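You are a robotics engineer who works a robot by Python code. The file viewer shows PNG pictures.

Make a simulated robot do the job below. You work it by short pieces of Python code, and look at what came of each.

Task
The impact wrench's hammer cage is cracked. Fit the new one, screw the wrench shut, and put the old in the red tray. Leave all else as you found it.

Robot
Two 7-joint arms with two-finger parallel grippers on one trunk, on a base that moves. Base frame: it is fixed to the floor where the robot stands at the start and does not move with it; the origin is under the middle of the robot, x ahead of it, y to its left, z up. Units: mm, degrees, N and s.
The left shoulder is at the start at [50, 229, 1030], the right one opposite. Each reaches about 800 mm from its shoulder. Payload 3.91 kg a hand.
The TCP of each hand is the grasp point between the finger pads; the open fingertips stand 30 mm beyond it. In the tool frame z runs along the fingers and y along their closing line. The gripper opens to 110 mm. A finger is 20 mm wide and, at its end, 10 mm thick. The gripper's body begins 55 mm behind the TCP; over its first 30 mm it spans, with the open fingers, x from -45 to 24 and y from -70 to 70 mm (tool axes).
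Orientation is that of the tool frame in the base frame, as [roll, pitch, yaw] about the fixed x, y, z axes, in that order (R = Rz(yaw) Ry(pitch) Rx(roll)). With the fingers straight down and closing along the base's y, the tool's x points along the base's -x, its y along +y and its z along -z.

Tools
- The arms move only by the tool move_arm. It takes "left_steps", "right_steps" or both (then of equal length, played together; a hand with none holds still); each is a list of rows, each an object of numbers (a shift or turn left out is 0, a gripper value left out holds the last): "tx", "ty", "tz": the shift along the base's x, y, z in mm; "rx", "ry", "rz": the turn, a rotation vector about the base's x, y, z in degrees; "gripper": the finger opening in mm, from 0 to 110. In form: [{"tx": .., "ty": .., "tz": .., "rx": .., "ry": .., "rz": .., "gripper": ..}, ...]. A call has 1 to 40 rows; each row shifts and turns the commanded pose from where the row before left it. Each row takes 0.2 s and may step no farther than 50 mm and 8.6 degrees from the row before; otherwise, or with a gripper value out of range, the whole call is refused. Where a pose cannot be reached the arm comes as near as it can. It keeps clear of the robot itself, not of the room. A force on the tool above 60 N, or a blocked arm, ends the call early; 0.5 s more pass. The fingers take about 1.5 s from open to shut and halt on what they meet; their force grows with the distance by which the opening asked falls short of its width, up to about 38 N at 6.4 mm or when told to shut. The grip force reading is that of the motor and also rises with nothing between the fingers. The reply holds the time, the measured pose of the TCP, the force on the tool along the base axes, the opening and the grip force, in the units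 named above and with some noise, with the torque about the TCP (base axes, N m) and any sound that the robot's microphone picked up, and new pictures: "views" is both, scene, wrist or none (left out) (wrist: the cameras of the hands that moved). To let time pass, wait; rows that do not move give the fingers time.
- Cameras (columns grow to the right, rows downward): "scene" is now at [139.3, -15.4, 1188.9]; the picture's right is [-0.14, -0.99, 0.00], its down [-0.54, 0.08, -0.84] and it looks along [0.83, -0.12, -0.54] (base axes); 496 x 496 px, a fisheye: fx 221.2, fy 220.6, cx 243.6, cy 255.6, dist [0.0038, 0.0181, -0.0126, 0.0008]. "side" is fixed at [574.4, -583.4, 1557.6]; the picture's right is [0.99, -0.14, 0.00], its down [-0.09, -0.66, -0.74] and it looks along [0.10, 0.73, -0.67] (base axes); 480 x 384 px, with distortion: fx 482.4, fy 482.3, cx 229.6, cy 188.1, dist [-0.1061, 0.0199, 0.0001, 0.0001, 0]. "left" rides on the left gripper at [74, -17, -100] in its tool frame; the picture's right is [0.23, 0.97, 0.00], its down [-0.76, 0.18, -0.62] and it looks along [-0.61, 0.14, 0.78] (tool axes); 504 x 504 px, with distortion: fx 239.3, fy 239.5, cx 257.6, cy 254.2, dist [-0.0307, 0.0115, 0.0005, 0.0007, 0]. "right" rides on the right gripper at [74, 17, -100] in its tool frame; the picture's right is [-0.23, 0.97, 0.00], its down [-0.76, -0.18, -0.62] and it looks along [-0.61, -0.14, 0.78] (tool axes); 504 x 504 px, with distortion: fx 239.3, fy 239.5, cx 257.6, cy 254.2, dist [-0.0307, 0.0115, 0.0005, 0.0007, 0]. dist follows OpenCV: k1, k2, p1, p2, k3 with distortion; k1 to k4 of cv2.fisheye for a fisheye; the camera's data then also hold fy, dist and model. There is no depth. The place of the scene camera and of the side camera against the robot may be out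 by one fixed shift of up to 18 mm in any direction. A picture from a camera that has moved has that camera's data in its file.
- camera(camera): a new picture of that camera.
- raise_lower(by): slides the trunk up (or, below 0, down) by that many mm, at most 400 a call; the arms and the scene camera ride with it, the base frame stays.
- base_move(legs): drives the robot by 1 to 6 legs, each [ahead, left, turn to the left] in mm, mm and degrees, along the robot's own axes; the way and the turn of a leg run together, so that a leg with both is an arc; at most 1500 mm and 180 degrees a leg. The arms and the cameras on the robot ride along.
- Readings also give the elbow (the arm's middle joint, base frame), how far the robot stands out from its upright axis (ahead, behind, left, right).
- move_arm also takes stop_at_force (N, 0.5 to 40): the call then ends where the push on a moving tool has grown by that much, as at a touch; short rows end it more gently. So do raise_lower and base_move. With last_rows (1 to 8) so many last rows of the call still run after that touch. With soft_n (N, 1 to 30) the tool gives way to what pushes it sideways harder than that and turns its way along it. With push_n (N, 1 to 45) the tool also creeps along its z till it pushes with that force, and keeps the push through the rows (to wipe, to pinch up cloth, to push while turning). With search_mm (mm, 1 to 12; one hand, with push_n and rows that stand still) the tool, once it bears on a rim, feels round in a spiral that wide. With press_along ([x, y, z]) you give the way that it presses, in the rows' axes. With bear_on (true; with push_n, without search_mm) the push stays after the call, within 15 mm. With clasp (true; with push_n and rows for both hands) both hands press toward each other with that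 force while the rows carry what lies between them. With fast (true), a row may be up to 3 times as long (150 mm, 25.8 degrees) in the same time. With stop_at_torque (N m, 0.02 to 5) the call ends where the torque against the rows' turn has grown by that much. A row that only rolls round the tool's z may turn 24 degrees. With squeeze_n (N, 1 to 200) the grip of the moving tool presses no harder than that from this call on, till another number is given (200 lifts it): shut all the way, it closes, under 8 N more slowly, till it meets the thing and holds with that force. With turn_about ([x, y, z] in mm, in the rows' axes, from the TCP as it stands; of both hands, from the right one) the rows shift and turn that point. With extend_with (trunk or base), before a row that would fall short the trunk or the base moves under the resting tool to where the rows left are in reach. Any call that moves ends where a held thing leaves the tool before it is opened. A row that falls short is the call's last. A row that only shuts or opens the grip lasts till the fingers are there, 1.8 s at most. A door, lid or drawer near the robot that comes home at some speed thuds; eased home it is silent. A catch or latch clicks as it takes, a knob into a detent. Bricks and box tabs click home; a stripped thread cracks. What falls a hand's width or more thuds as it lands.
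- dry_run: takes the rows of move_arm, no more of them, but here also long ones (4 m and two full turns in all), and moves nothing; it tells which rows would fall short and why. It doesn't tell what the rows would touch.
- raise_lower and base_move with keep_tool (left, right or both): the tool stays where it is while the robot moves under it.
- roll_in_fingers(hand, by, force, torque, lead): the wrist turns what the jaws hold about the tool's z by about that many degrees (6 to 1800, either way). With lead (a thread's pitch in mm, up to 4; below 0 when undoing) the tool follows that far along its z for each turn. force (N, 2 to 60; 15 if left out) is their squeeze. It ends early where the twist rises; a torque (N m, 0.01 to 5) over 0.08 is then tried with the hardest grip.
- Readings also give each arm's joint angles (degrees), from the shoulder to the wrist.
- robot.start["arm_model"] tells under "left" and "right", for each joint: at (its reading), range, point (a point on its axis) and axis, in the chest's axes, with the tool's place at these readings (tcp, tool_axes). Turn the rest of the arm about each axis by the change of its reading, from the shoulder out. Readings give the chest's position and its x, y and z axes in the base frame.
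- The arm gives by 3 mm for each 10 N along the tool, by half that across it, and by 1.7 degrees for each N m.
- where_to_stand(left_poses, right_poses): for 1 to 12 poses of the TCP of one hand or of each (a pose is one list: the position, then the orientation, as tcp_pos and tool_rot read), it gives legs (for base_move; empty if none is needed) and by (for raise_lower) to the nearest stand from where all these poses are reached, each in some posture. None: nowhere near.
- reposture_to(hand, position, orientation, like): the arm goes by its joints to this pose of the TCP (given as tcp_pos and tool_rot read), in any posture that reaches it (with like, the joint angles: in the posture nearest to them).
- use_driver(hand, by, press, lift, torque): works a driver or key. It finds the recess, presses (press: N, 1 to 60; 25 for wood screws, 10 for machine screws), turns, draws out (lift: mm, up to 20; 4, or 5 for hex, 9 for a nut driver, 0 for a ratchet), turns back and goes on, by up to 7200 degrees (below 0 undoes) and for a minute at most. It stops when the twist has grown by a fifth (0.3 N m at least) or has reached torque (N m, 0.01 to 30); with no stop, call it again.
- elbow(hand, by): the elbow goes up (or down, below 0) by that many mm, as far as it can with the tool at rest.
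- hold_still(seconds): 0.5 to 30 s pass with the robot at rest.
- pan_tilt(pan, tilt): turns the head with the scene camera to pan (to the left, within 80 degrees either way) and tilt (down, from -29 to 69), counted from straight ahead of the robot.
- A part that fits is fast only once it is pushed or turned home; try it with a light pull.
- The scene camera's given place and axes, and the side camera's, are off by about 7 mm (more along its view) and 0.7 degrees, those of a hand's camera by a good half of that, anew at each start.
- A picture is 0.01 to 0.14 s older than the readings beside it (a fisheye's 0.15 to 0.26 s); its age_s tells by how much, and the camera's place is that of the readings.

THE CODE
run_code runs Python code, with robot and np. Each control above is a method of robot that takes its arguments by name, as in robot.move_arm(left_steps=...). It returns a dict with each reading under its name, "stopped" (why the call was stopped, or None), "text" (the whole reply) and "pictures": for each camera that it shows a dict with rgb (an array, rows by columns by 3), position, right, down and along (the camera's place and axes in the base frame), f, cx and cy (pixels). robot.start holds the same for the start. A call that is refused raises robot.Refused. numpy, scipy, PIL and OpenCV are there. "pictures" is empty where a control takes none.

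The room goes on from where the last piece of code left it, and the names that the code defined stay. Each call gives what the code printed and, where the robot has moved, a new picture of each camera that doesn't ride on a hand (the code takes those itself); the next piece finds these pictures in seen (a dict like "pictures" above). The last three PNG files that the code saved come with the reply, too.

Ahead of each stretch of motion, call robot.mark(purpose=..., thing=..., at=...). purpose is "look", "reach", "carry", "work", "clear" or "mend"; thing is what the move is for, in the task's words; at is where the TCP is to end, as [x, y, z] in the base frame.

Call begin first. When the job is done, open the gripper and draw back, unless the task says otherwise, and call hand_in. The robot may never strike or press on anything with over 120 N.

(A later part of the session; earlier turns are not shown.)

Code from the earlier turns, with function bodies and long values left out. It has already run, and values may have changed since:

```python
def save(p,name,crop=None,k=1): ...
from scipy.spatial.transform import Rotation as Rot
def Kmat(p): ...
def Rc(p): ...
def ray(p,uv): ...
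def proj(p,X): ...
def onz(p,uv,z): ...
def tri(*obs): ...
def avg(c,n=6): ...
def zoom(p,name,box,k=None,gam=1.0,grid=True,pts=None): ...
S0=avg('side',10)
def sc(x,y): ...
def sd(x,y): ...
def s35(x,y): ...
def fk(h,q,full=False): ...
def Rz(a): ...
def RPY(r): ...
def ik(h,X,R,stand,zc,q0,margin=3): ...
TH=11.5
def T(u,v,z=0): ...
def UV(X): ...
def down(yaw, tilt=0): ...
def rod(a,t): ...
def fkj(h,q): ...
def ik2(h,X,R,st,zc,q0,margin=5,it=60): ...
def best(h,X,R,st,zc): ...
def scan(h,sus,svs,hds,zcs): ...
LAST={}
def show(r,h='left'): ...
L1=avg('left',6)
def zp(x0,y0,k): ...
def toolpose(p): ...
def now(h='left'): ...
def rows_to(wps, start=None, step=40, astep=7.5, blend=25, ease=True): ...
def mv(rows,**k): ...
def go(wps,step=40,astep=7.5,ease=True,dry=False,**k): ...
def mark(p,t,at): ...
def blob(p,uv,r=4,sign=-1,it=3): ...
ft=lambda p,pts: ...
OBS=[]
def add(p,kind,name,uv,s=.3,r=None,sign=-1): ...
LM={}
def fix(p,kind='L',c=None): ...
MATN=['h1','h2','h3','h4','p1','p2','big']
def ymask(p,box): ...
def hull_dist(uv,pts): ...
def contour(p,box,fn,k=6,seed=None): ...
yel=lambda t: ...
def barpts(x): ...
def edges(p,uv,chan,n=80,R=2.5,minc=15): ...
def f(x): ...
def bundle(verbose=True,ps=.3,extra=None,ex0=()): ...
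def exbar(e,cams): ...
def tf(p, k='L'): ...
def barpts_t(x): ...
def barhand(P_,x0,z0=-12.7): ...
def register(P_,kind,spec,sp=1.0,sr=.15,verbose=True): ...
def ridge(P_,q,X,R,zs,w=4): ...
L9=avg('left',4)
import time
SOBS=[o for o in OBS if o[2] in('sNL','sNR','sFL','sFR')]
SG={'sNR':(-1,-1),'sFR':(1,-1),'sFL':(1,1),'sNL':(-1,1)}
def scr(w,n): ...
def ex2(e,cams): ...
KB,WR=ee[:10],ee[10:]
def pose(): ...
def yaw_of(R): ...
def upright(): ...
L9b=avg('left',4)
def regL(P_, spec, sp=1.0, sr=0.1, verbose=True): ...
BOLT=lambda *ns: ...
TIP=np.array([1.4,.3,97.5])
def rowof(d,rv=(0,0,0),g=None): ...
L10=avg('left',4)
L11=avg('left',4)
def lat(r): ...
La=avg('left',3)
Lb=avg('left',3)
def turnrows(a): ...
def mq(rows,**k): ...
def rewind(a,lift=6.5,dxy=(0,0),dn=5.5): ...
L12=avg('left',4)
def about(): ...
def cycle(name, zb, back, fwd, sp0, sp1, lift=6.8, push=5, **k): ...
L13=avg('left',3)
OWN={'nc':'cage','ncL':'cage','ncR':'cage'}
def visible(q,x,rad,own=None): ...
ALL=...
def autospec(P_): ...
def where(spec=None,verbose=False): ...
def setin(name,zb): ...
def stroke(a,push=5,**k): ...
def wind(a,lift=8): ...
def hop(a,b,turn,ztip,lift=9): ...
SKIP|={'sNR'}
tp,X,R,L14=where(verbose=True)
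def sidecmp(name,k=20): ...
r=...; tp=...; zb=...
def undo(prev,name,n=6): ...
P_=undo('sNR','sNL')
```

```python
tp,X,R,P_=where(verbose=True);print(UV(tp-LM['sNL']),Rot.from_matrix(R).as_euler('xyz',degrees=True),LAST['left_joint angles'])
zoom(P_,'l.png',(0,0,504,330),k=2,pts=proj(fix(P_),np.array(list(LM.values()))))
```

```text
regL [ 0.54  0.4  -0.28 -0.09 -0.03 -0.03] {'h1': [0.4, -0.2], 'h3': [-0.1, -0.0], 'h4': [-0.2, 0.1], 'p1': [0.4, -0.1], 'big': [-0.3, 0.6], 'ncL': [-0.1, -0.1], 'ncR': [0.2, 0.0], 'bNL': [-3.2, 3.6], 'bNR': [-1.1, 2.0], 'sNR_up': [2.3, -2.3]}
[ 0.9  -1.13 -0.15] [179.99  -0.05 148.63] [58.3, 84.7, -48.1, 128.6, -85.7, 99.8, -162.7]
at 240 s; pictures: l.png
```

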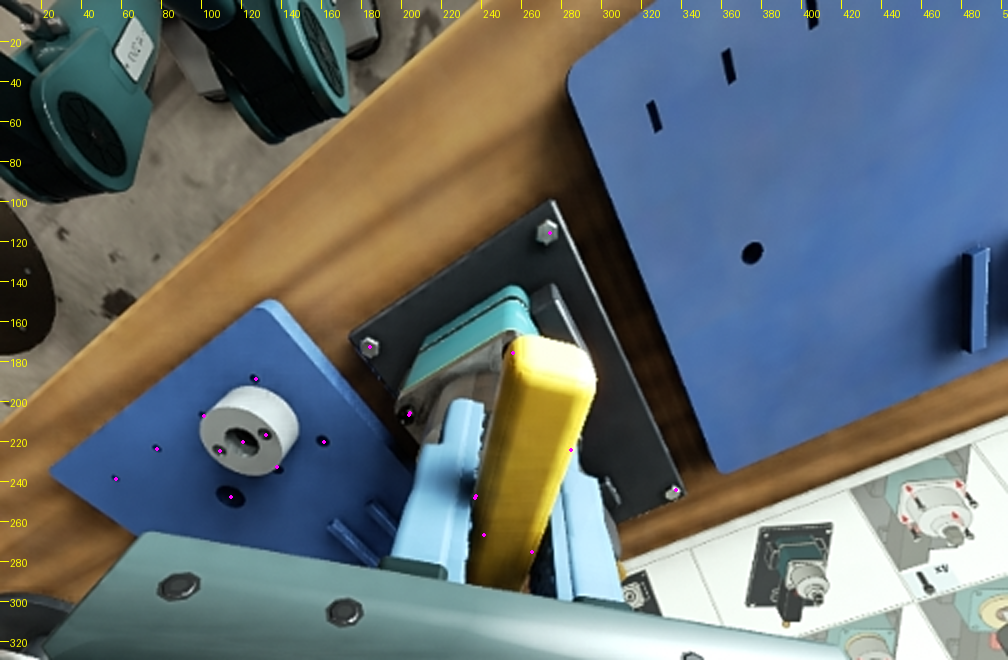

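```python
L15=P_
q10=regL(L10,autospec(L10),verbose=False)[0]
LM['rot']=onz(q10,blob(L10,(391,191.5),7),835.3)
sl=[onz(q10,blob(L10,uv,10),835.3) for uv in[(421,118),(445.5,130),(468,142),(490,153)]]
for i,x in enumerate(sl):LM['v%d'%i]=x
print({n:UV(LM[n]) for n in['rot','v0','v1','v2','v3']})
ALL['rot']=('rot',5,-1,.3)
for i in range(4):ALL['v%d'%i]=('v%d'%i,6.5,-1,.4)
for n in('bNL','bNR','bFR','bFL'):ALL[n]=(n,5.5,1,1.5)
for n in('sFR_up','sNR_up'):ALL.pop(n)
MATN+=['rot','v0','v1','v2']
def blobr(q,x,rad):
    dist=np.linalg.norm(x-q['position']);cz=(x-q['position'])@q['along']/dist;return rad*239/(dist*cz)/cz**.5+1.6
have={(id(o[0]),o[2]) for o in OBS}
for p in(L9,L9b,L10,La,Lb,L12,L13,L14,L15):
    q=regL(p,autospec(p),verbose=False)[0]
    for n in['h1','h2','h3','h4','p1','big','ncL','ncR','bore','rot','v0','v1','v2']:
        if (id(p),n) not in have and visible(q,LM[n],ALL[n][1]+2.2,OWN.get(n)): add(p,'L',n,proj(q,LM[n]),ALL[n][3],r=blobr(q,LM[n],ALL[n][1]))
    for n in SG:
        if p is not L9 and n!='sFR' and not(n=='sNR' and p in(L14,L15) if False else n=='sNR' and (p is L14 or p is L15)) and not(n=='sNL' and p is L15) and visible(q,LM[n],4.9):
            SOBS.append((p,'L',n,blob(p,proj(q,LM[n]),blobr(q,LM[n],3.7),it=5),.5))
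add(S0,'S','rot',sd(205,151),.3,r=3.6);add(L1,'L','rot',(494.5,131),.3,r=5.5)
OBS[:]=[(o[0],o[1],o[2],o[3],1.5) if o[2] in('bNL','bNR','bFR','bFL') else o for o in OBS]
t0=time.time();ee=bundle(extra=ex2,ex0=np.r_[KB,WR],ps=.8);KB,WR=ee[:10],ee[10:];print(KB,WR,UV(WR[:3]),time.time()-t0)
for n in SG: LM[n]=scr(WR,n);print(n,UV(LM[n]))
```

```text
{'rot': array([742.52,  42.32, 835.3 ]), 'v0': array([663.03,  16.05, 835.3 ]), 'v1': array([662.3 ,  50.08, 835.3 ]), 'v2': array([661.8,  84.1, 835.3]), 'v3': array([661.23, 118.13, 835.3 ])}
cost 67.6 {'L': array([ 2.61,  0.6 , -5.4 ,  0.32, -0.03,  0.36]), 'S': array([ 3.14, -0.09,  2.77,  0.12, -0.2 ,  0.84]), 'C': array([-4.68, -0.07,  0.21,  0.11,  0.25, -0.01])} finger [ 9.33 30.35  0.74] sigL [0.23 0.66 1.03 0.08 0.07 0.08]
  bFL [868.83 133.79 830.91] [878.06 -42.11] [1.63 1.34 4.25]
  bFR [894.01  14.55 834.84] [ 878.96 -163.98] [0.96 1.01 2.12]
  bNL [677.35  88.89 835.38] [681.47 -47.94] [1.17 1.15 2.95]
  bNR [702.6  -28.45 836.11] [ 682.82 -167.95] [1.21 1.16 2.32]
  big [ 770.53 -182.08  835.84] [ 718.76 -332.04] [0.43 0.43 1.17]
  bore [ 995.35 -106.73  869.5 ] [ 954.09 -303.03] [0.62 0.52 1.29]
  h1 [ 698.12 -106.76  835.87] [ 662.82 -243.8 ] [0.41 0.41 1.17]
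  h2 [ 709.07 -155.46  835.87] [ 663.84 -293.71] [0.49 0.46 1.17]
  h3 [ 719.44 -204.11  835.87] [ 664.3  -343.44] [0.48 0.48 1.17]
  h4 [ 730.35 -252.87  835.86] [ 665.27 -393.4 ] [0.54 0.59 1.17]
  nc [ 723.83 -120.85  863.48] [ 685.21 -262.74] [0.43 0.41 1.27]
  ncL [ 723.47 -103.73  863.83] [ 688.26 -245.88] [0.37 0.37 1.19]
  ncR [ 724.32 -138.22  863.85] [ 682.22 -279.85] [0.42 0.42 1.19]
  p1 [750.53 -89.89 835.86] [ 717.54 -237.72] [0.33 0.33 1.17]
  p2 [ 758.11 -133.44  835.88] [ 716.29 -281.9 ] [0.44 0.41 1.17]
  rot [719.3  189.74 835.86] [742.69  42.52] [0.48 0.54 1.17]
  v0 [646.58 147.93 835.86] [663.09  16.05] [0.52 0.55 1.17]
  v1 [639.26 181.21 835.86] [662.56  50.12] [0.55 0.61 1.17]
  v2 [631.85 214.48 835.86] [661.92  84.2 ] [0.62 0.77 1.17]
('L', [-0.06, -0.38, -0.07], {'h4': [-0.0, -0.2], 'h3': [-0.1, 0.0], 'h2': [-0.0, -0.0], 'big': [-0.0, 0.2], 'p2': [0.4, -0.3], 'p1': [-0.1, 0.1], 'nc': [0.1, -0.0], 'ncR': [0.0, -0.1], 'ncL': [0.1, -0.0], 'h1': [-0.0, 0.2], 'bNR': [0.4, -0.0], 'bFL': [0.1, -0.4], 'bFR': [0.4, -0.1], 'bNL': [-0.1, 0.2], 'rot': [-0.4, 0.2]})
('L', [0.13, 0.21, -0.41], {'h3': [0.0, 0.0], 'h2': [-0.1, -0.1], 'big': [-0.0, 0.1], 'p2': [-0.1, -0.2], 'p1': [0.1, -0.2], 'nc': [-0.1, 0.1], 'ncR': [0.1, 0.0], 'ncL': [0.2, -0.0], 'bNR': [0.5, 0.4], 'bFR': [0.0, -0.1]})
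('S', [-0.21, 0.19, -0.02], {'h1': [0.0, 0.2], 'h2': [0.1, 0.0], 'h3': [0.0, -0.1], 'h4': [0.1, 0.0], 'p2': [-0.2, -0.2], 'big': [-0.0, -0.1], 'nc': [0.1, 0.3], 'ncL': [0.1, 0.3], 'ncR': [0.1, 0.1], 'bNL': [-0.1, 0.0], 'bNR': [0.0, -0.1], 'bFR': [-0.1, 0.2], 'rot': [0.1, 0.1]})
('C', [-0.01, 0.03, -0.0], {'h2': [0.1, 1.0], 'h3': [0.1, -0.1], 'h4': [-0.1, -0.3], 'big': [-0.0, -0.1], 'nc': [-0.1, -0.1], 'ncL': [0.1, -0.3], 'ncR': [-0.3, 0.0], 'bNL': [-0.0, 0.0], 'bNR': [0.3, -0.4], 'bFR': [0.3, 0.3]})
('L', [-0.44, 0.71, 0.65], {'big': [0.1, 0.4], 'p2': [0.0, -0.1], 'p1': [0.2, -0.1], 'h2': [-0.3, 0.0], 'bFR': [0.4, -0.4], 'bNR': [-0.8, -0.5]})
('L', [-0.45, -0.94, -0.39], {'p2': [-0.2, -0.5], 'p1': [0.2, 0.3]})
('L', [-0.12, -0.25, -0.06], {'bore': [0.1, -0.0]})
('S', [0.23, -0.19, 0.01], {'bore': [0.1, 0.0]})
('L', [-0.02, -0.07, -0.57], {'bNR': [0.4, -0.2], 'bFR': [-0.0, 0.5], 'bFL': [0.0, -0.0], 'p1': [-0.1, -0.0], 'nc': [0.0, -0.0], 'ncL': [-0.1, 0.1]})
('L', [0.88, 0.46, -0.1], {'bNL': [-0.1, -0.0], 'bFL': [0.2, 0.1], 'bFR': [0.6, 0.3], 'h1': [-0.2, 0.1], 'bore': [0.2, -0.3]})
('L', [1.87, -0.09, -0.07], {'bore': [0.0, 0.1]})
('L', [0.21, 1.61, 0.62], {'p1': [0.1, 0.1], 'ncL': [-0.1, -0.1], 'bore': [0.1, 0.2], 'rot': [0.1, 0.1], 'v0': [0.0, -0.0], 'v1': [-0.1, 0.1], 'v2': [0.1, 0.0]})
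('L', [-0.43, -1.02, 0.01], {'h3': [-0.1, -0.1], 'p1': [0.0, -0.0], 'big': [0.2, 0.3], 'ncL': [0.0, -0.0], 'ncR': [0.1, -0.0], 'rot': [0.0, -0.1]})
('L', [0.93, -0.31, -0.36], {'bore': [-0.7, 0.6]})
('L', [-1.43, -0.22, -0.23], {'p1': [0.0, -0.1], 'ncL': [-0.0, -0.0], 'bore': [0.2, 0.1], 'rot': [0.1, -0.0], 'v0': [-0.1, 0.0], 'v1': [0.0, -0.1], 'v2': [-0.1, -0.0]})
('L', [-0.44, 0.23, 0.27], {'h1': [0.0, 0.1], 'h3': [0.1, -0.0], 'h4': [0.1, 0.1], 'p1': [0.0, 0.0], 'big': [-0.3, 0.4], 'ncL': [0.1, 0.0], 'ncR': [0.1, 0.1], 'rot': [0.1, -0.2]})
('L', [-0.64, -0.03, 0.62], {'h1': [-0.0, -0.1], 'h3': [-0.1, -0.2], 'h4': [-0.1, -0.1], 'p1': [0.1, 0.0], 'big': [-0.1, 0.3], 'ncL': [0.0, -0.0], 'ncR': [-0.0, -0.1], 'rot': [0.1, 0.2], 'v0': [0.0, 0.0], 'v1': [0.1, 0.0]})
('L', [0.42, 0.33, 0.15], {'h1': [0.1, -0.1], 'h3': [-0.1, 0.1], 'h4': [-0.1, 0.1], 'p1': [0.3, -0.1], 'big': [-0.2, 0.6], 'ncL': [-0.0, -0.0], 'ncR': [0.2, 0.1], 'rot': [-0.1, -0.1], 'v0': [0.0, -0.0], 'v1': [-0.1, -0.1]})
('F', [[-0.4, 0.1], [-0.3, -0.4], [-0.8, 0.3], [-0.2, 0.2], [0.2, -0.1], [0.0, -1.0], [-0.2, 0.2], [-0.1, 0.4], [-0.2, 0.0], [-0.4, 0.3]])
[ 956.28 -302.9   931.75    0.1    -0.11    0.95   87.61   18.15   19.16
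    5.4 ] [737.14  39.82 915.51  12.56  27.94] [ 730.28 -107.94  915.51] 19.25651741027832
sNR [ 702.86 -136.4   915.51]
sFR [ 758.74 -135.36  915.51]
sFL [757.7  -79.49 915.51]
sNL [701.83 -80.52 915.51]
at 240 s; pictures: none, as the robot has not moved
```

```python
for p in(L11,La,Lb):
    q,X,R=regL(p,autospec(p),verbose=False);t=X+R@TIP;print((np.r_[LM['sFR'][:2],t[2]]-X)@R,t[2])
tp,X,R,P_=where(verbose=True);print(UV(tp-LM['sNL']),tp[2])
```

```text
[ 1.85  0.32 97.5 ] 914.3911375754071
[ 2.15  0.52 97.5 ] 914.6922830358166
[ 1.7  0.5 97.5] 914.8853672530768
regL [ 0.37  0.41  0.09 -0.03 -0.01  0.02] {'h1': [0.1, -0.1], 'h3': [-0.1, 0.0], 'h4': [-0.1, 0.0], 'p1': [0.3, -0.1], 'big': [-0.2, 0.5], 'ncL': [-0.0, -0.0], 'ncR': [0.2, 0.0], 'bNL': [-3.6, 4.0], 'bNR': [-1.2, 2.3], 'rot': [-0.1, -0.0], 'v0': [0.1, -0.0], 'v1': [0.0, -0.0]}
[ 0.75 -0.91 -0.06] 915.4501246945987
at 240 s; pictures: none, as the robot has not moved
```

```python
TIP=np.array([1.85,.42,97.5]);SKIP|={'bNL','bNR','bFR'}
def undo_strokes(name,n=6):
    rows=[dict()]+[dict(rz=a) for a in(5,6,7,8,9,10,12,16)]+[dict(rz=23.85)]*9+[dict(rz=13.85)]
    r=mq(rows,turn_about=about(),push_n=8,stop_at_torque=1.6);tp,X,R,P_=where(verbose=True);print('first',r['left_ft_force'],r['left_torque'],UV(tp),r['left_joint angles']);zb=min(tp[2],912.9)
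    if r['stopped'] or tp[2]>914:return
    for i in range(n-1):
        wind(-301.5);r,t2=setin(name,zb)
        if np.linalg.norm((t2-LM[name])[:2])>1.2 and t2[2]>zb+2: print('off');return
        r,tp,P_=stroke(301.5);zb=min(tp[2],zb+1)
    return P_
tp,X,R,P_=where();d=LM['sNL']-tp
r=mq([dict(tz=2),dict(tx=d[0],ty=d[1]),dict(tz=-1.2),dict(tz=-.8)])
tp,X,R,P_=where();print(r['left_ft_force'],UV(tp-LM['sNL']),tp[2])
P_=undo_strokes('sNL')
```

```text
[-0.5, 0.9, 4.9] [-0.45  1.22 -1.63] 913.8861178490511
regL [ 1.08 -0.31 -0.35  0.02  0.04 -0.05] {'bore': [-0.8, -0.3], 'sFL': [0.4, 0.1], 'v0': [0.0, -0.0]}
first [0.9, 0.5, 7.1] [0.12, -0.15, 0.0] [701.96 -79.23 912.64] [52.4, 85.2, -42.6, 129.6, -86.4, 99.4, 139.0]
 hover err [-0.52  0.93] z 917.4 | in: Fz 11.1 lat [-0.72  0.21] err [-0.23 -0.58] z 915.71 j7 -162.1
out: t 253.7 Fz 5.5 lat [0.21 2.36] Tz -0.05 tip [702.17 -79.43 915.42] q [47.2, 83.7, -36.4, 129.3, -86.8, 101.5, 139.6]
 hover err [-0.27 -0.37] z 921.6 | in: Fz 7.9 lat [-0.51  0.1 ] err [-0.33 -0.59] z 916.12 j7 -162.2
out: t 262.2 Fz 3.1 lat [0.92 1.85] Tz -0.03 tip [701.88 -79.89 914.03] q [44.1, 83.1, -33.1, 129.5, -87.2, 102.3, 139.9]
 hover err [-1.37 -0.84] z 920.2 | in: Fz 0.8 lat [-1.54 -0.31] err [-0.22  0.59] z 914.22 j7 -162.5
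out: t 270.5 Fz 5.4 lat [-1.13 -0.21] Tz 0.02 tip [701.95 -79.66 914.47] q [39.2, 82.2, -27.5, 129.2, -87.4, 103.3, 139.3]
 hover err [0.76 0.46] z 919.7 | in: Fz 0.6 lat [-0.31  0.82] err [-0.13  0.48] z 915.76 j7 -162.1
out: t 278.8 Fz 5.7 lat [-0.92  0.92] Tz 0.02 tip [701.74 -79.74 915.15] q [36.8, 81.7, -24.7, 129.0, -87.4, 104.0, 139.3]
 hover err [-0.77 -0.02] z 921.4 | in: Fz 8.3 lat [-0.82 -0.1 ] err [ 0.72 -0.72] z 918.34 j7 -162.1
out: t 287.2 Fz 2.3 lat [-1.54  0.51] Tz 0.01 tip [702.34 -79.96 917.15] q [36.6, 80.5, -23.5, 128.8, -87.6, 105.6, 139.7]
at 287 s; pictures: scene, side
```

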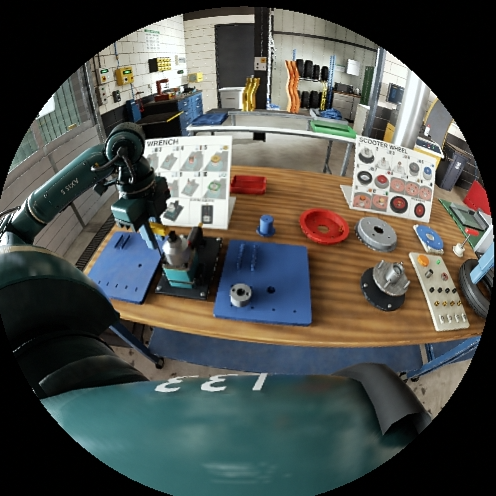

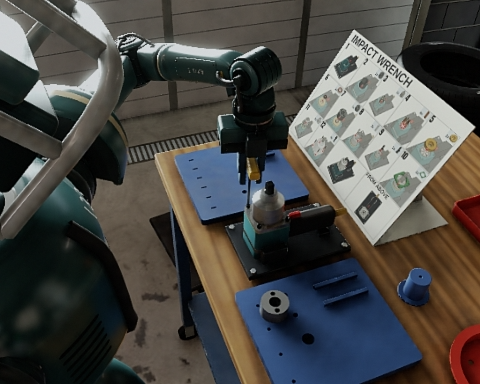

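```python
LM['aim']=LM['sNL']+T(-.25,.65,0)
wind(-301.5);r,t2=setin('aim',915.1)
r,tp,P_=stroke(301.5,push=6);print(LAST['left_elbow'])
mark('work','screw',LM['sFL']+[0,0,100])
r=hop('sNL','sFL',-301.5,921);SKIP.add('sFL')
tp,X,R,P_=where(verbose=True);print(UV(tp-LM['sFL']),LAST['left_joint angles'])
zoom(P_,'l.png',(0,0,504,330),k=2,pts=proj(fix(P_),np.array(list(LM.values()))))
```

```text
hover err [ 1.46 -0.25] z 923.7 | in: Fz 4.8 lat [0.72 1.64] err [-0.09 -0.52] z 917.32 j7 -162.1
out: t 295.5 Fz 4.9 lat [0.82 1.03] Tz 0.0 tip [701.85 -79.99 917.16] q [36.9, 82.0, -24.5, 129.5, -87.4, 103.8, 139.6]
[497.8, 264.5, 1131.5]
regL [ 0.15  0.1   0.26 -0.   -0.02  0.02] {'h1': [0.1, 0.2], 'h3': [-0.1, -0.1], 'h4': [0.1, 0.0], 'p1': [-0.0, -0.1], 'big': [-0.2, 0.2], 'ncL': [0.1, -0.0], 'ncR': [-0.2, -0.1], 'rot': [0.0, -0.0]}
[-0.52 -2.14  3.82] [51.0, 73.0, -36.7, 116.3, -92.7, 108.9, -168.1]
at 299 s; pictures: scene, side, l.png
```

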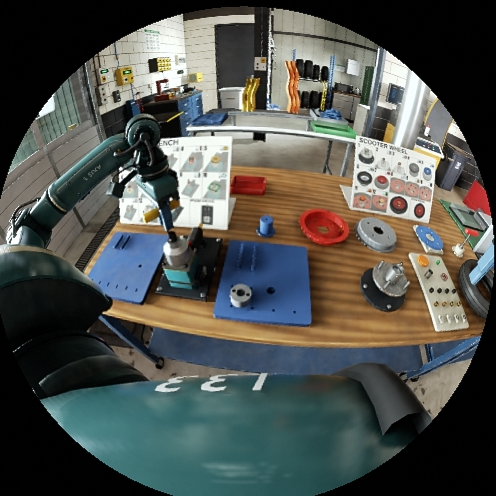

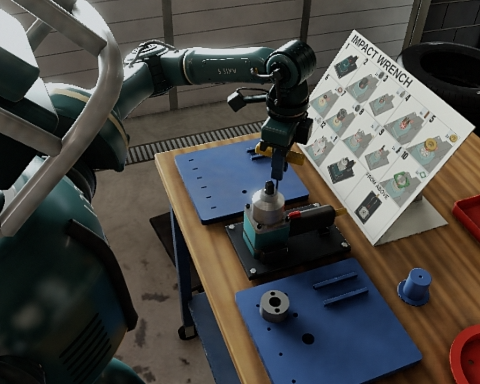

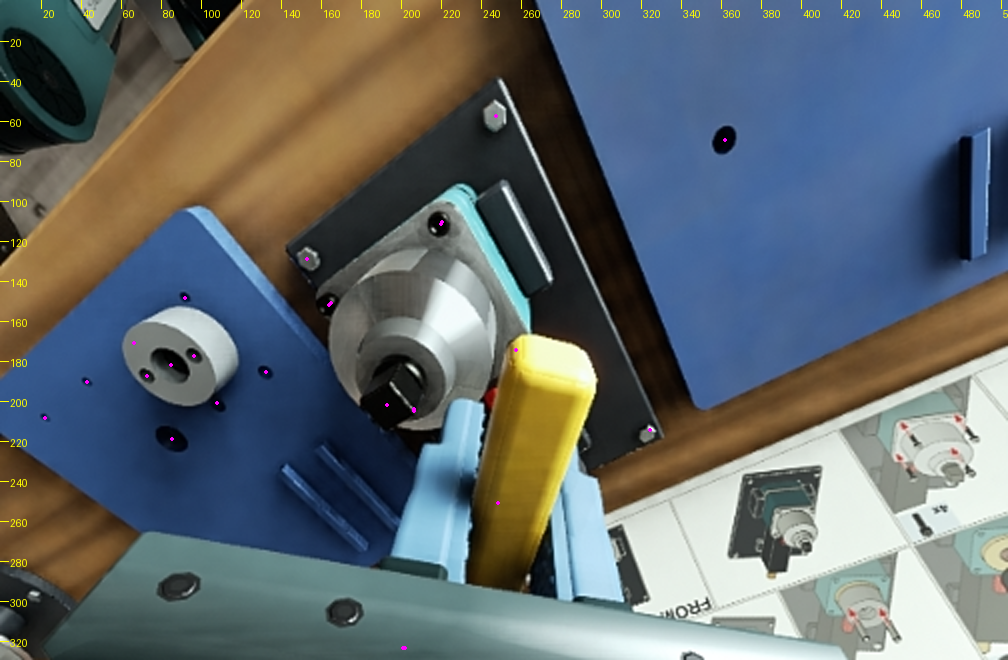

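```python
d=LM['sFL']+T(0,.3,0)-tp
r=mq([dict(tx=d[0],ty=d[1],rz=8),dict(rz=8)],turn_about=about())
LM['aim']=LM['sFL']+T(0,.3,0)
r,t2=setin('aim',912.6)
if np.linalg.norm((t2-LM['aim'])[:2])<1.1: P_=undo_strokes('aim')
```

```text
hover err [0.69 0.33] z 919.8 | in: Fz -0.7 lat [-0.21 -0.21] err [-0.51  0.23] z 913.28 j7 -153.2
regL [ 0.35  1.02 -0.95  0.04 -0.01  0.01] {'h1': [-0.1, 0.1], 'ncL': [0.6, -0.4]}
first [0.7, 0.6, 7.4] [0.04, -0.03, -0.02] [757.56 -77.41 912.93] [45.5, 72.7, -31.7, 117.0, -94.4, 108.8, 148.4]
 hover err [-0.42  0.02] z 917.1 | in: Fz 3.1 lat [0.92 1.13] err [-0.24  0.01] z 914.84 j7 -152.6
out: t 313.7 Fz 5.0 lat [ 1.64 -0.21] Tz 0.0 tip [757.95 -78.02 913.73] q [45.0, 72.6, -31.1, 117.3, -94.6, 108.8, 148.9]
 hover err [-1.76 -0.49] z 920.6 | in: Fz 0.6 lat [-1.23  0.41] err [-0.31  0.1 ] z 913.64 j7 -152.7
out: t 321.9 Fz 4.5 lat [-1.13  0.  ] Tz 0.01 tip [757.94 -79.21 912.98] q [45.7, 72.2, -31.6, 116.7, -94.4, 109.4, 148.6]
 hover err [0.29 0.12] z 920.5 | in: Fz 3.9 lat [-2.05 -0.21] err [-0.16  0.36] z 914.28 j7 -153.0
out: t 330.5 Fz 4.3 lat [-1.03 -1.33] Tz 0.02 tip [757.81 -78.56 914.35] q [45.2, 72.3, -31.0, 116.7, -94.3, 109.3, 148.5]
 hover err [1.11 0.58] z 920.8 | in: Fz 6.5 lat [-1.03  1.64] err [-0.1  -0.15] z 916.83 j7 -152.5
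out: t 338.7 Fz 5.8 lat [-1.44  1.13] Tz -0.03 tip [757.76 -78.99 914.36] q [46.2, 71.6, -32.0, 116.5, -94.8, 110.2, 148.8]
 hover err [ 0.63 -1.57] z 922.0 | in: Fz 2.6 lat [-0.  -0.1] err [ 0.41 -0.1 ] z 915.43 j7 -152.6
out: t 347.1 Fz 5.1 lat [-0.21  0.41] Tz 0.0 tip [758.23 -78.68 914.29] q [47.4, 72.7, -33.2, 116.7, -94.0, 109.1, 149.0]
at 347 s; pictures: scene, side
```

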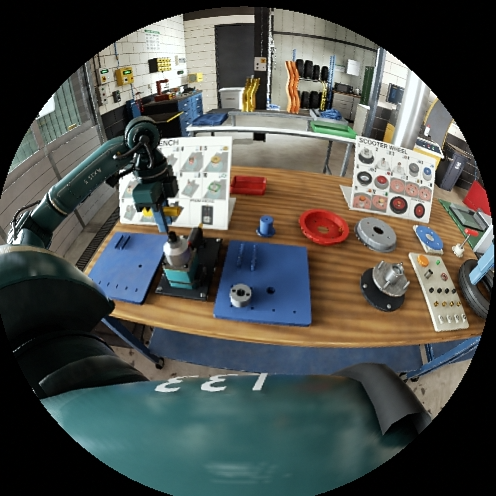

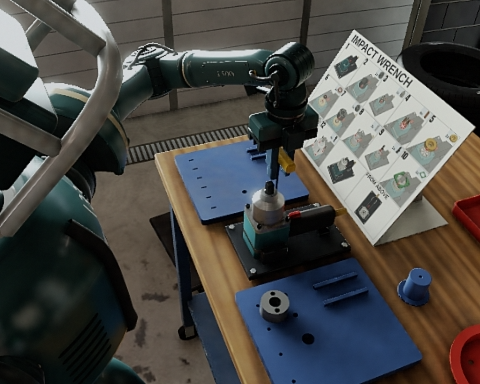

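```python
wind(-301.5);r,t2=setin('aim',915.1)
r,tp,P_=stroke(301.5,push=6)
zoom(P_,'l.png',(0,0,504,330),k=2,pts=proj(fix(P_),np.array(list(LM.values()))))
```

```text
hover err [1.01 0.38] z 921.7 | in: Fz 7.3 lat [-0.82 -0.21] err [ 0.15 -1.64] z 918.49 j7 -152.6
out: t 355.5 Fz 5.7 lat [-0.1   1.85] Tz 0.0 tip [757.53 -78.64 915.27] q [47.7, 72.7, -33.5, 116.9, -93.9, 109.3, 149.6]
at 355 s; pictures: scene, side, l.png
```

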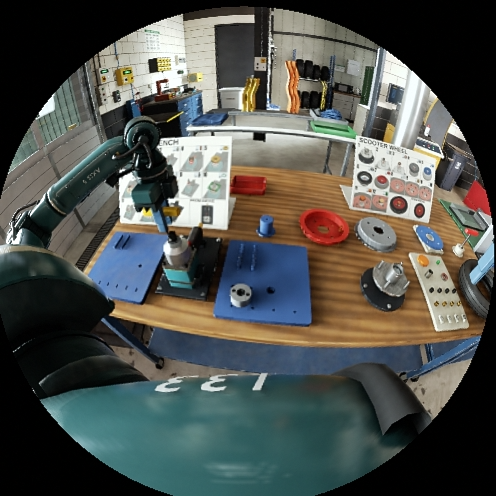

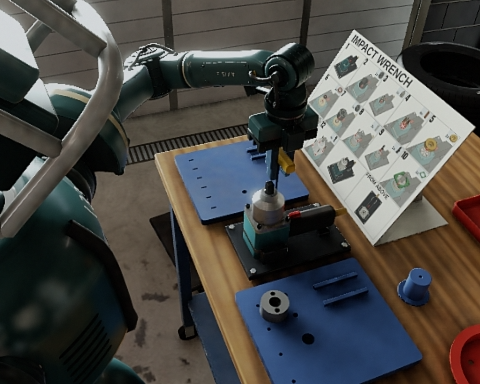

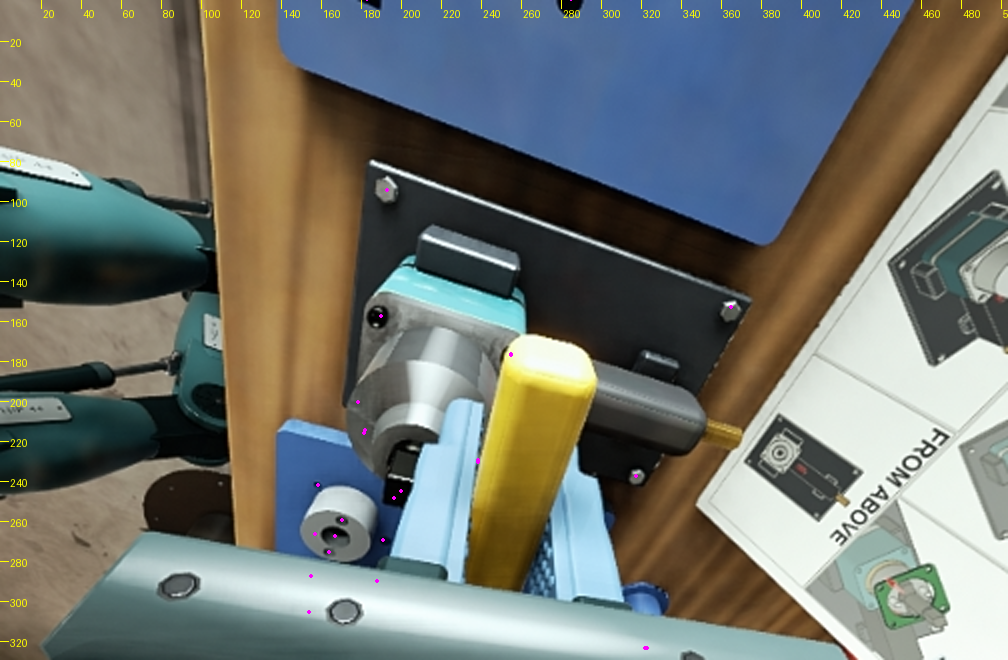

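```python
X,R=pose();print(yaw_of(R))
Rk=down(TH+91);tgt=LM['bore']+[0,0,24]-Rk@TIP
mark('carry','hex key',tgt-[0,0,66])
wps=[(X+[0,0,18],None,None),(T(805,-92,1050),down(yaw_of(R)-40),None),(T(900,-235,1030),down(yaw_of(R)-120),None),(tgt,Rk,None)]
go(wps,dry=True)
r=go(wps,astep=8.2)
tp,X,R,P_=where(verbose=True);q=fix(P_);print(UV(tp-LM['bore']))
zoom(P_,'l.png',(150,100,350,330),k=4,pts=proj(q,LM['bore']))
```

```text
-73.54047588290804
27 every row is in reach
stop: None | t 360.9 | pos [997.6, -107.0, 987.5] uv [ 956.2 -303.7  987.5] rot [-180.0, 0.4, -77.7] F [0.8, -0.7, -0.9] Tq [-0.02, 0.02, 0.01] w 17.1 gf 37.8 q [87.1, 19.6, -78.5, 44.7, -99.7, 95.7, -47.9]
  > left joints allow a turn about the tool's z of: [120.0, -220.0]
   cam-derived [ 997.64 -106.95  987.59] [ 956.29 -303.7   987.59] [-179.96    0.39  -77.71]
regL [-0.47  0.06  0.14  0.    0.01  0.  ] {'h2': [-0.1, -0.1], 'p1': [-0.0, 0.0], 'big': [0.0, 0.5], 'ncL': [0.0, -0.0], 'ncR': [0.1, -0.1]}
[ 1.41 -1.69 20.72]
at 361 s; pictures: scene, side, l.png
```

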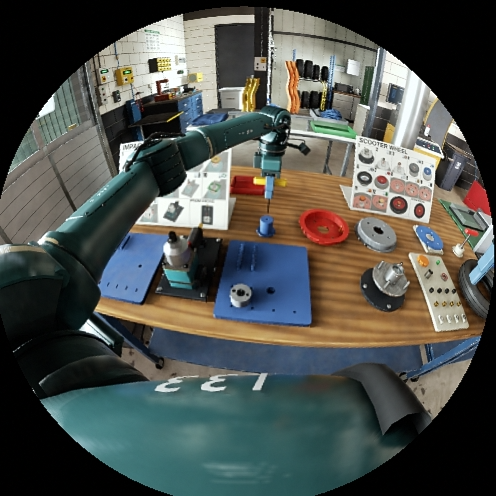

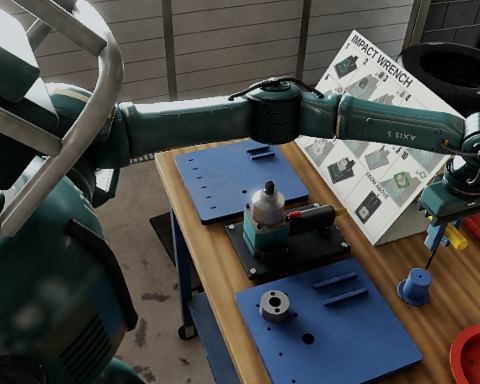

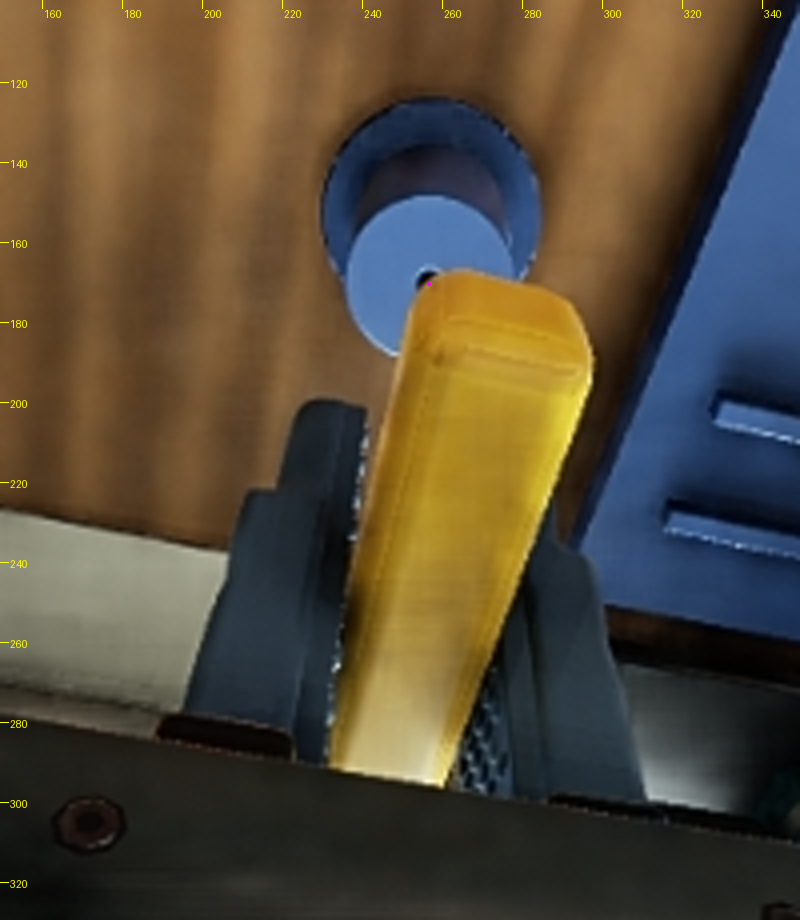

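```python
def adj(X,R,Xt,Rt,n=3,g=None):
    rv=Rot.from_matrix(Rt@R.T).as_rotvec(degrees=True);d=np.array(Xt)-X
    w={1:[1],2:[.6,.4],3:[.35,.45,.2],4:[.2,.35,.3,.15],5:[.12,.25,.3,.22,.11]}[n]
    return [rowof(d*s,rv*s,g) for s in w]
r=mq(adj(X,R,LM['bore']+[0,0,4]-Rk@TIP,Rk))
tp,X,R,P_=where(verbose=True);print(UV(tp-LM['bore']),r['left_tool_rot'])
```

```text
regL [-0.77 -0.68 -0.43 -0.01 -0.02  0.03] {'h2': [-0.1, -0.1], 'p1': [0.2, -0.1], 'big': [0.0, 0.5], 'ncL': [0.0, -0.1], 'ncR': [0.0, -0.0]}
[ 0.12 -0.48  4.11] [-180.0, -0.2, -77.7]
at 362 s; pictures: scene, side
```

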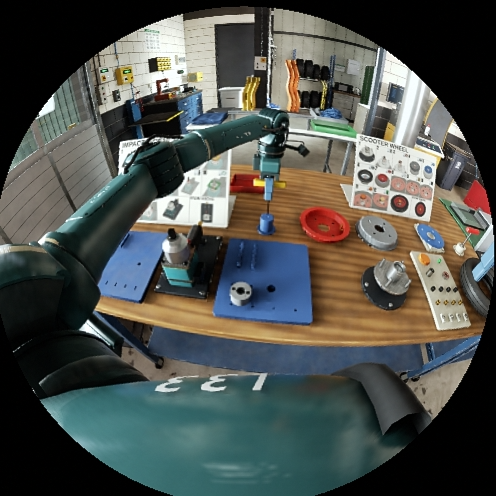

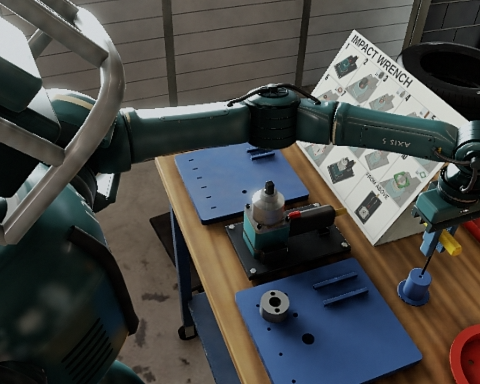

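```python
d=LM['bore']-tp
r=mq([dict(tx=d[0],ty=d[1],tz=-2),dict(tz=-3),dict(tz=-3)]+[dict(tz=-5)]*9+[dict(tz=-2)],stop_at_force=4);show(r)
```

```text
! stopped in row 5 (left hand): the force on the tool changed by as much as was asked; the commanded pose now lies on the row's line, as far along as the tool got ["stopped in row 5 (left hand): the force on the tool changed by as much as was asked; the commanded pose now lies on the row's line, as far along as the tool got"]
stop: stopped in row 5 (left hand): the force on the tool changed by as much as was asked; the commanded pose now lies on the row's line, as far along as the tool got | t 363.4 | pos [993.9, -102.2, 963.4] uv [ 953.6 -298.3  963.4] rot [-179.9, -0.2, -77.7] F [-0.1, 0.7, 0.5] Tq [0.06, 0.03, -0.02] w 17.1 gf 38.0 q [85.3, 21.3, -78.4, 47.2, -99.9, 94.2, -47.1]
  > left joints allow a turn about the tool's z of: [120.0, -220.0]
  > stopped in row 5 (left hand): the force on the tool changed by as much as was asked; the commanded pose now lies on the row's line, as far along as the tool got
at 363 s; pictures: scene, side
```

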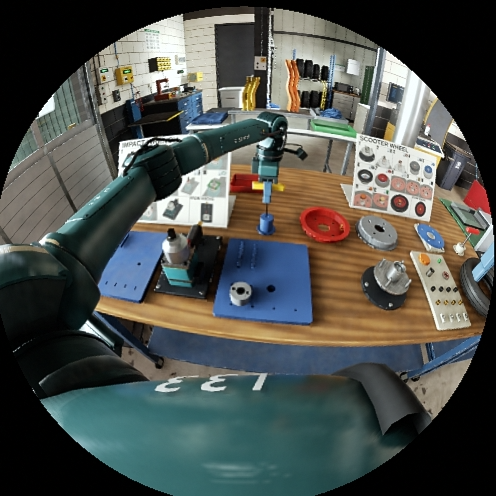

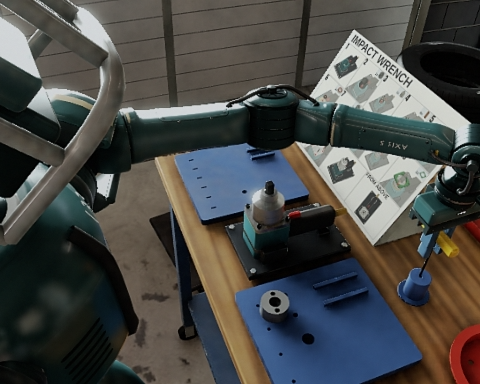

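```python
tp,X,R,P_=where(verbose=True);print(UV(tp-LM['bore']),UV(X));print(barhand(P_,[0.5,0.2,-12.7,0,0,0]))
S_=avg('side',8);C_=avg('scene',8)
zoom(S_,'sd.png',(400,240,450,295),k=16,gam=.8)
zoom(C_,'sc.png',(250,190,285,230),k=20,gam=.8)
q=regL(P_,autospec(P_),verbose=False)[0]
zoom(P_,'l.png',(210,120,310,220),k=9,pts=proj(q,[LM['bore']+19*np.array([np.cos(t),np.sin(t),0]) for t in np.linspace(0,6.28,40)]))
```

```text
regL [-0.49 -1.39 -0.66 -0.01 -0.02  0.06] {'h2': [-0.0, -0.2], 'p1': [0.2, -0.0], 'big': [-0.1, 0.6], 'ncL': [-0.0, -0.0], 'ncR': [0.1, -0.2]}
[-0.15  2.42 -2.93] [ 954.22 -298.66  964.07]
(array([  1.08,   0.48, -12.72,   1.54,   0.05,  -0.23]), np.float64(0.3684107731696497))
at 363 s; pictures: sd.png, sc.png, l.png
```

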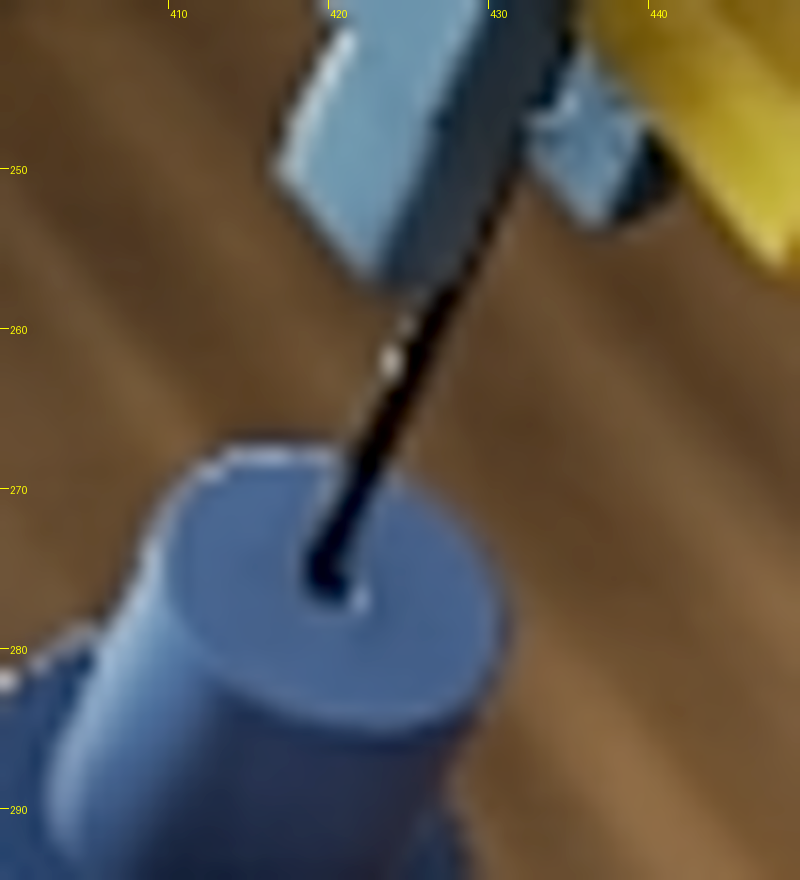

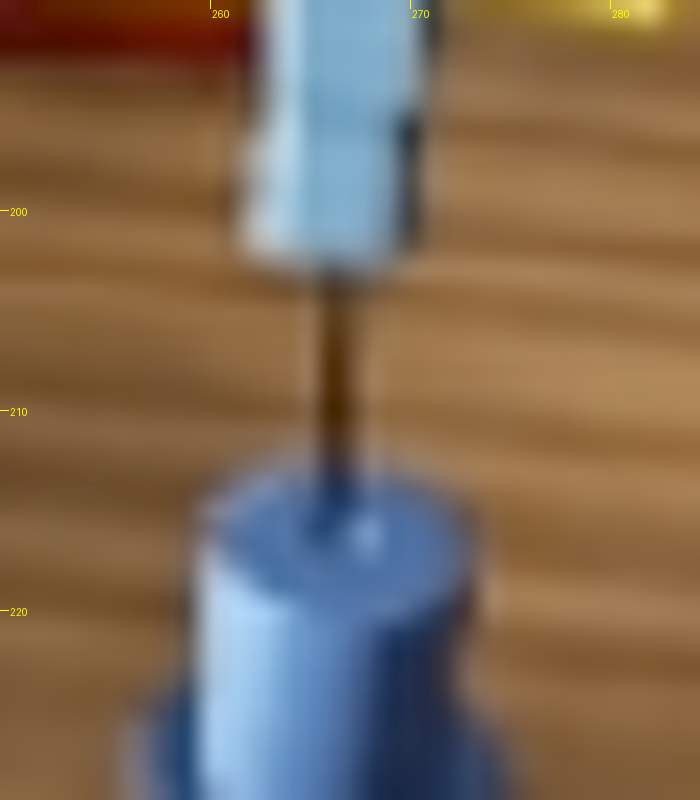

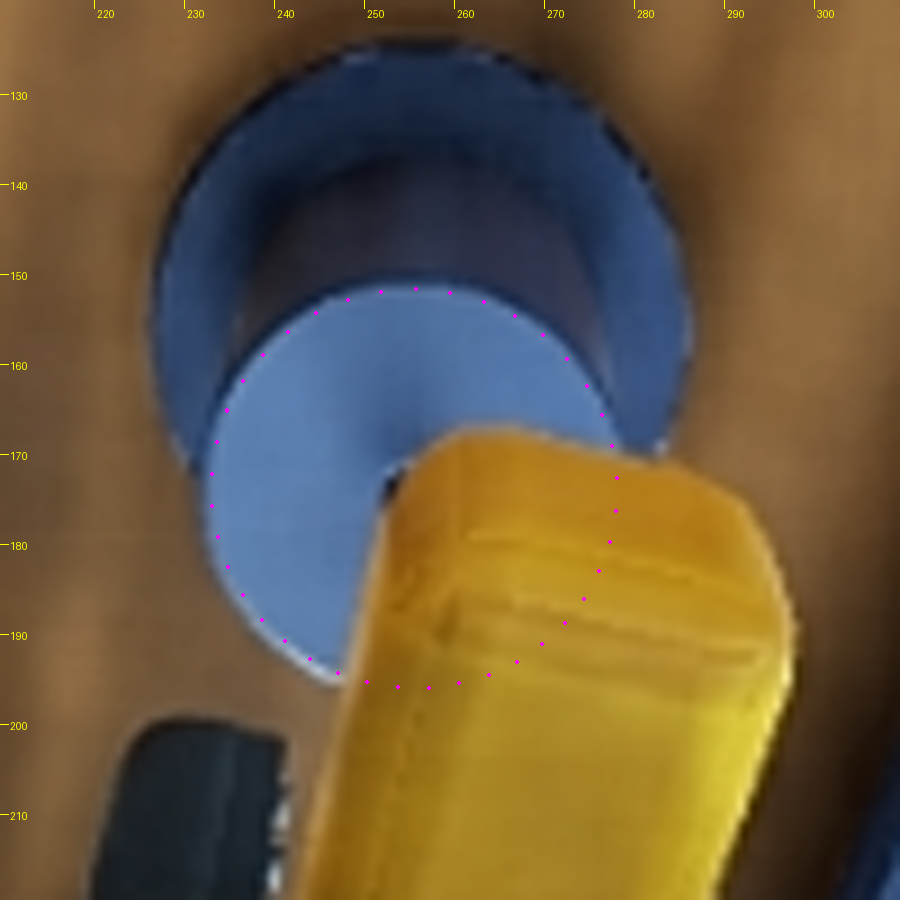

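```python
d=LM['bore']-tp
r=mq([dict(tz=1.5),dict(tx=d[0],ty=d[1]),dict()])
tp,X,R,P_=where();print(UV(tp-LM['bore']))
r=mq([dict()]*3,push_n=6,search_mm=3);show(r)
```

```text
[-1.13 -1.59 -2.11]
   ! None ['the left tool went since the first touch: [-1.5, 0.0, -0.6]']
stop: None | t 384.8 | pos [992.4, -106.5, 917.2] uv [ 951.2 -302.2  917.2] rot [-179.1, -0.4, -78.6] F [2.1, 1.4, 5.0] Tq [-0.02, -0.17, 0.03] w 17.1 gf 37.6 q [81.1, 21.5, -79.9, 48.0, -101.0, 88.6, -47.3]
  > left joints allow a turn about the tool's z of: [120.0, -220.0]
  > the left tool went since the first touch: [-1.5, 0.0, -0.6]
at 385 s; pictures: scene, side
```

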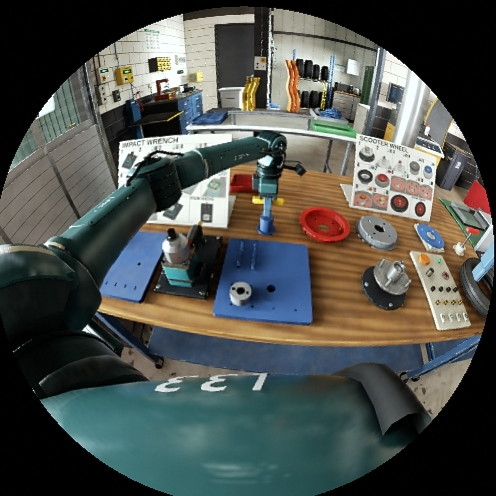

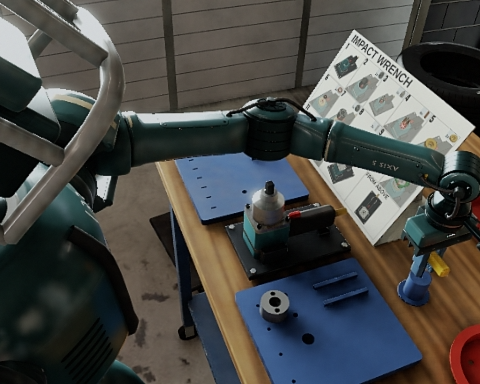

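```python
def circ(c,r,z,n=48):
    t=np.linspace(0,2*np.pi,n,endpoint=False);return np.c_[c[0]+r*np.cos(t),c[1]+r*np.sin(t),np.full(n,z)]
def rsq(c,h,rc,z,yaw,n=6):
    pts=[]
    for i,(sx,sy) in enumerate([(1,1),(-1,1),(-1,-1),(1,-1)]):
        for t in np.linspace(0,np.pi/2,n)+i*np.pi/2: pts.append([sx*(h-rc)+rc*np.cos(t),sy*(h-rc)+rc*np.sin(t),0])
    return np.array(pts)@Rz(yaw).T+[c[0],c[1],z]
SK0=set(SKIP);SKIP={'nc','p2','bNL','bNR','bFR','bFL','sFR'}
q9=regL(L9,autospec(L9),verbose=False)[0];q13=regL(L13,autospec(L13),verbose=False)[0];SKIP=SK0
def nosepts(): return np.r_[rsq(WR,35,7,913.3,WR[3]),circ(WR,30,913.3),circ(WR,30,949),circ(WR,15,961),circ(WR,15,973),circ(WR,8,973,16),rsq(WR,6.35,.5,991,WR[3],1)]
zoom(L9,'l.png',(150,80,290,220),k=7,pts=proj(q9,nosepts()))
zoom(S0,'sd.png',(235,172,305,242),k=14,pts=proj(fix(S0,'S'),nosepts()),gam=.7)
zoom(L1,'l2.png',(385,95,490,180),k=9,pts=proj(fix(L1),nosepts()))
```

```text
at 385 s; pictures: l.png, sd.png, l2.png
```

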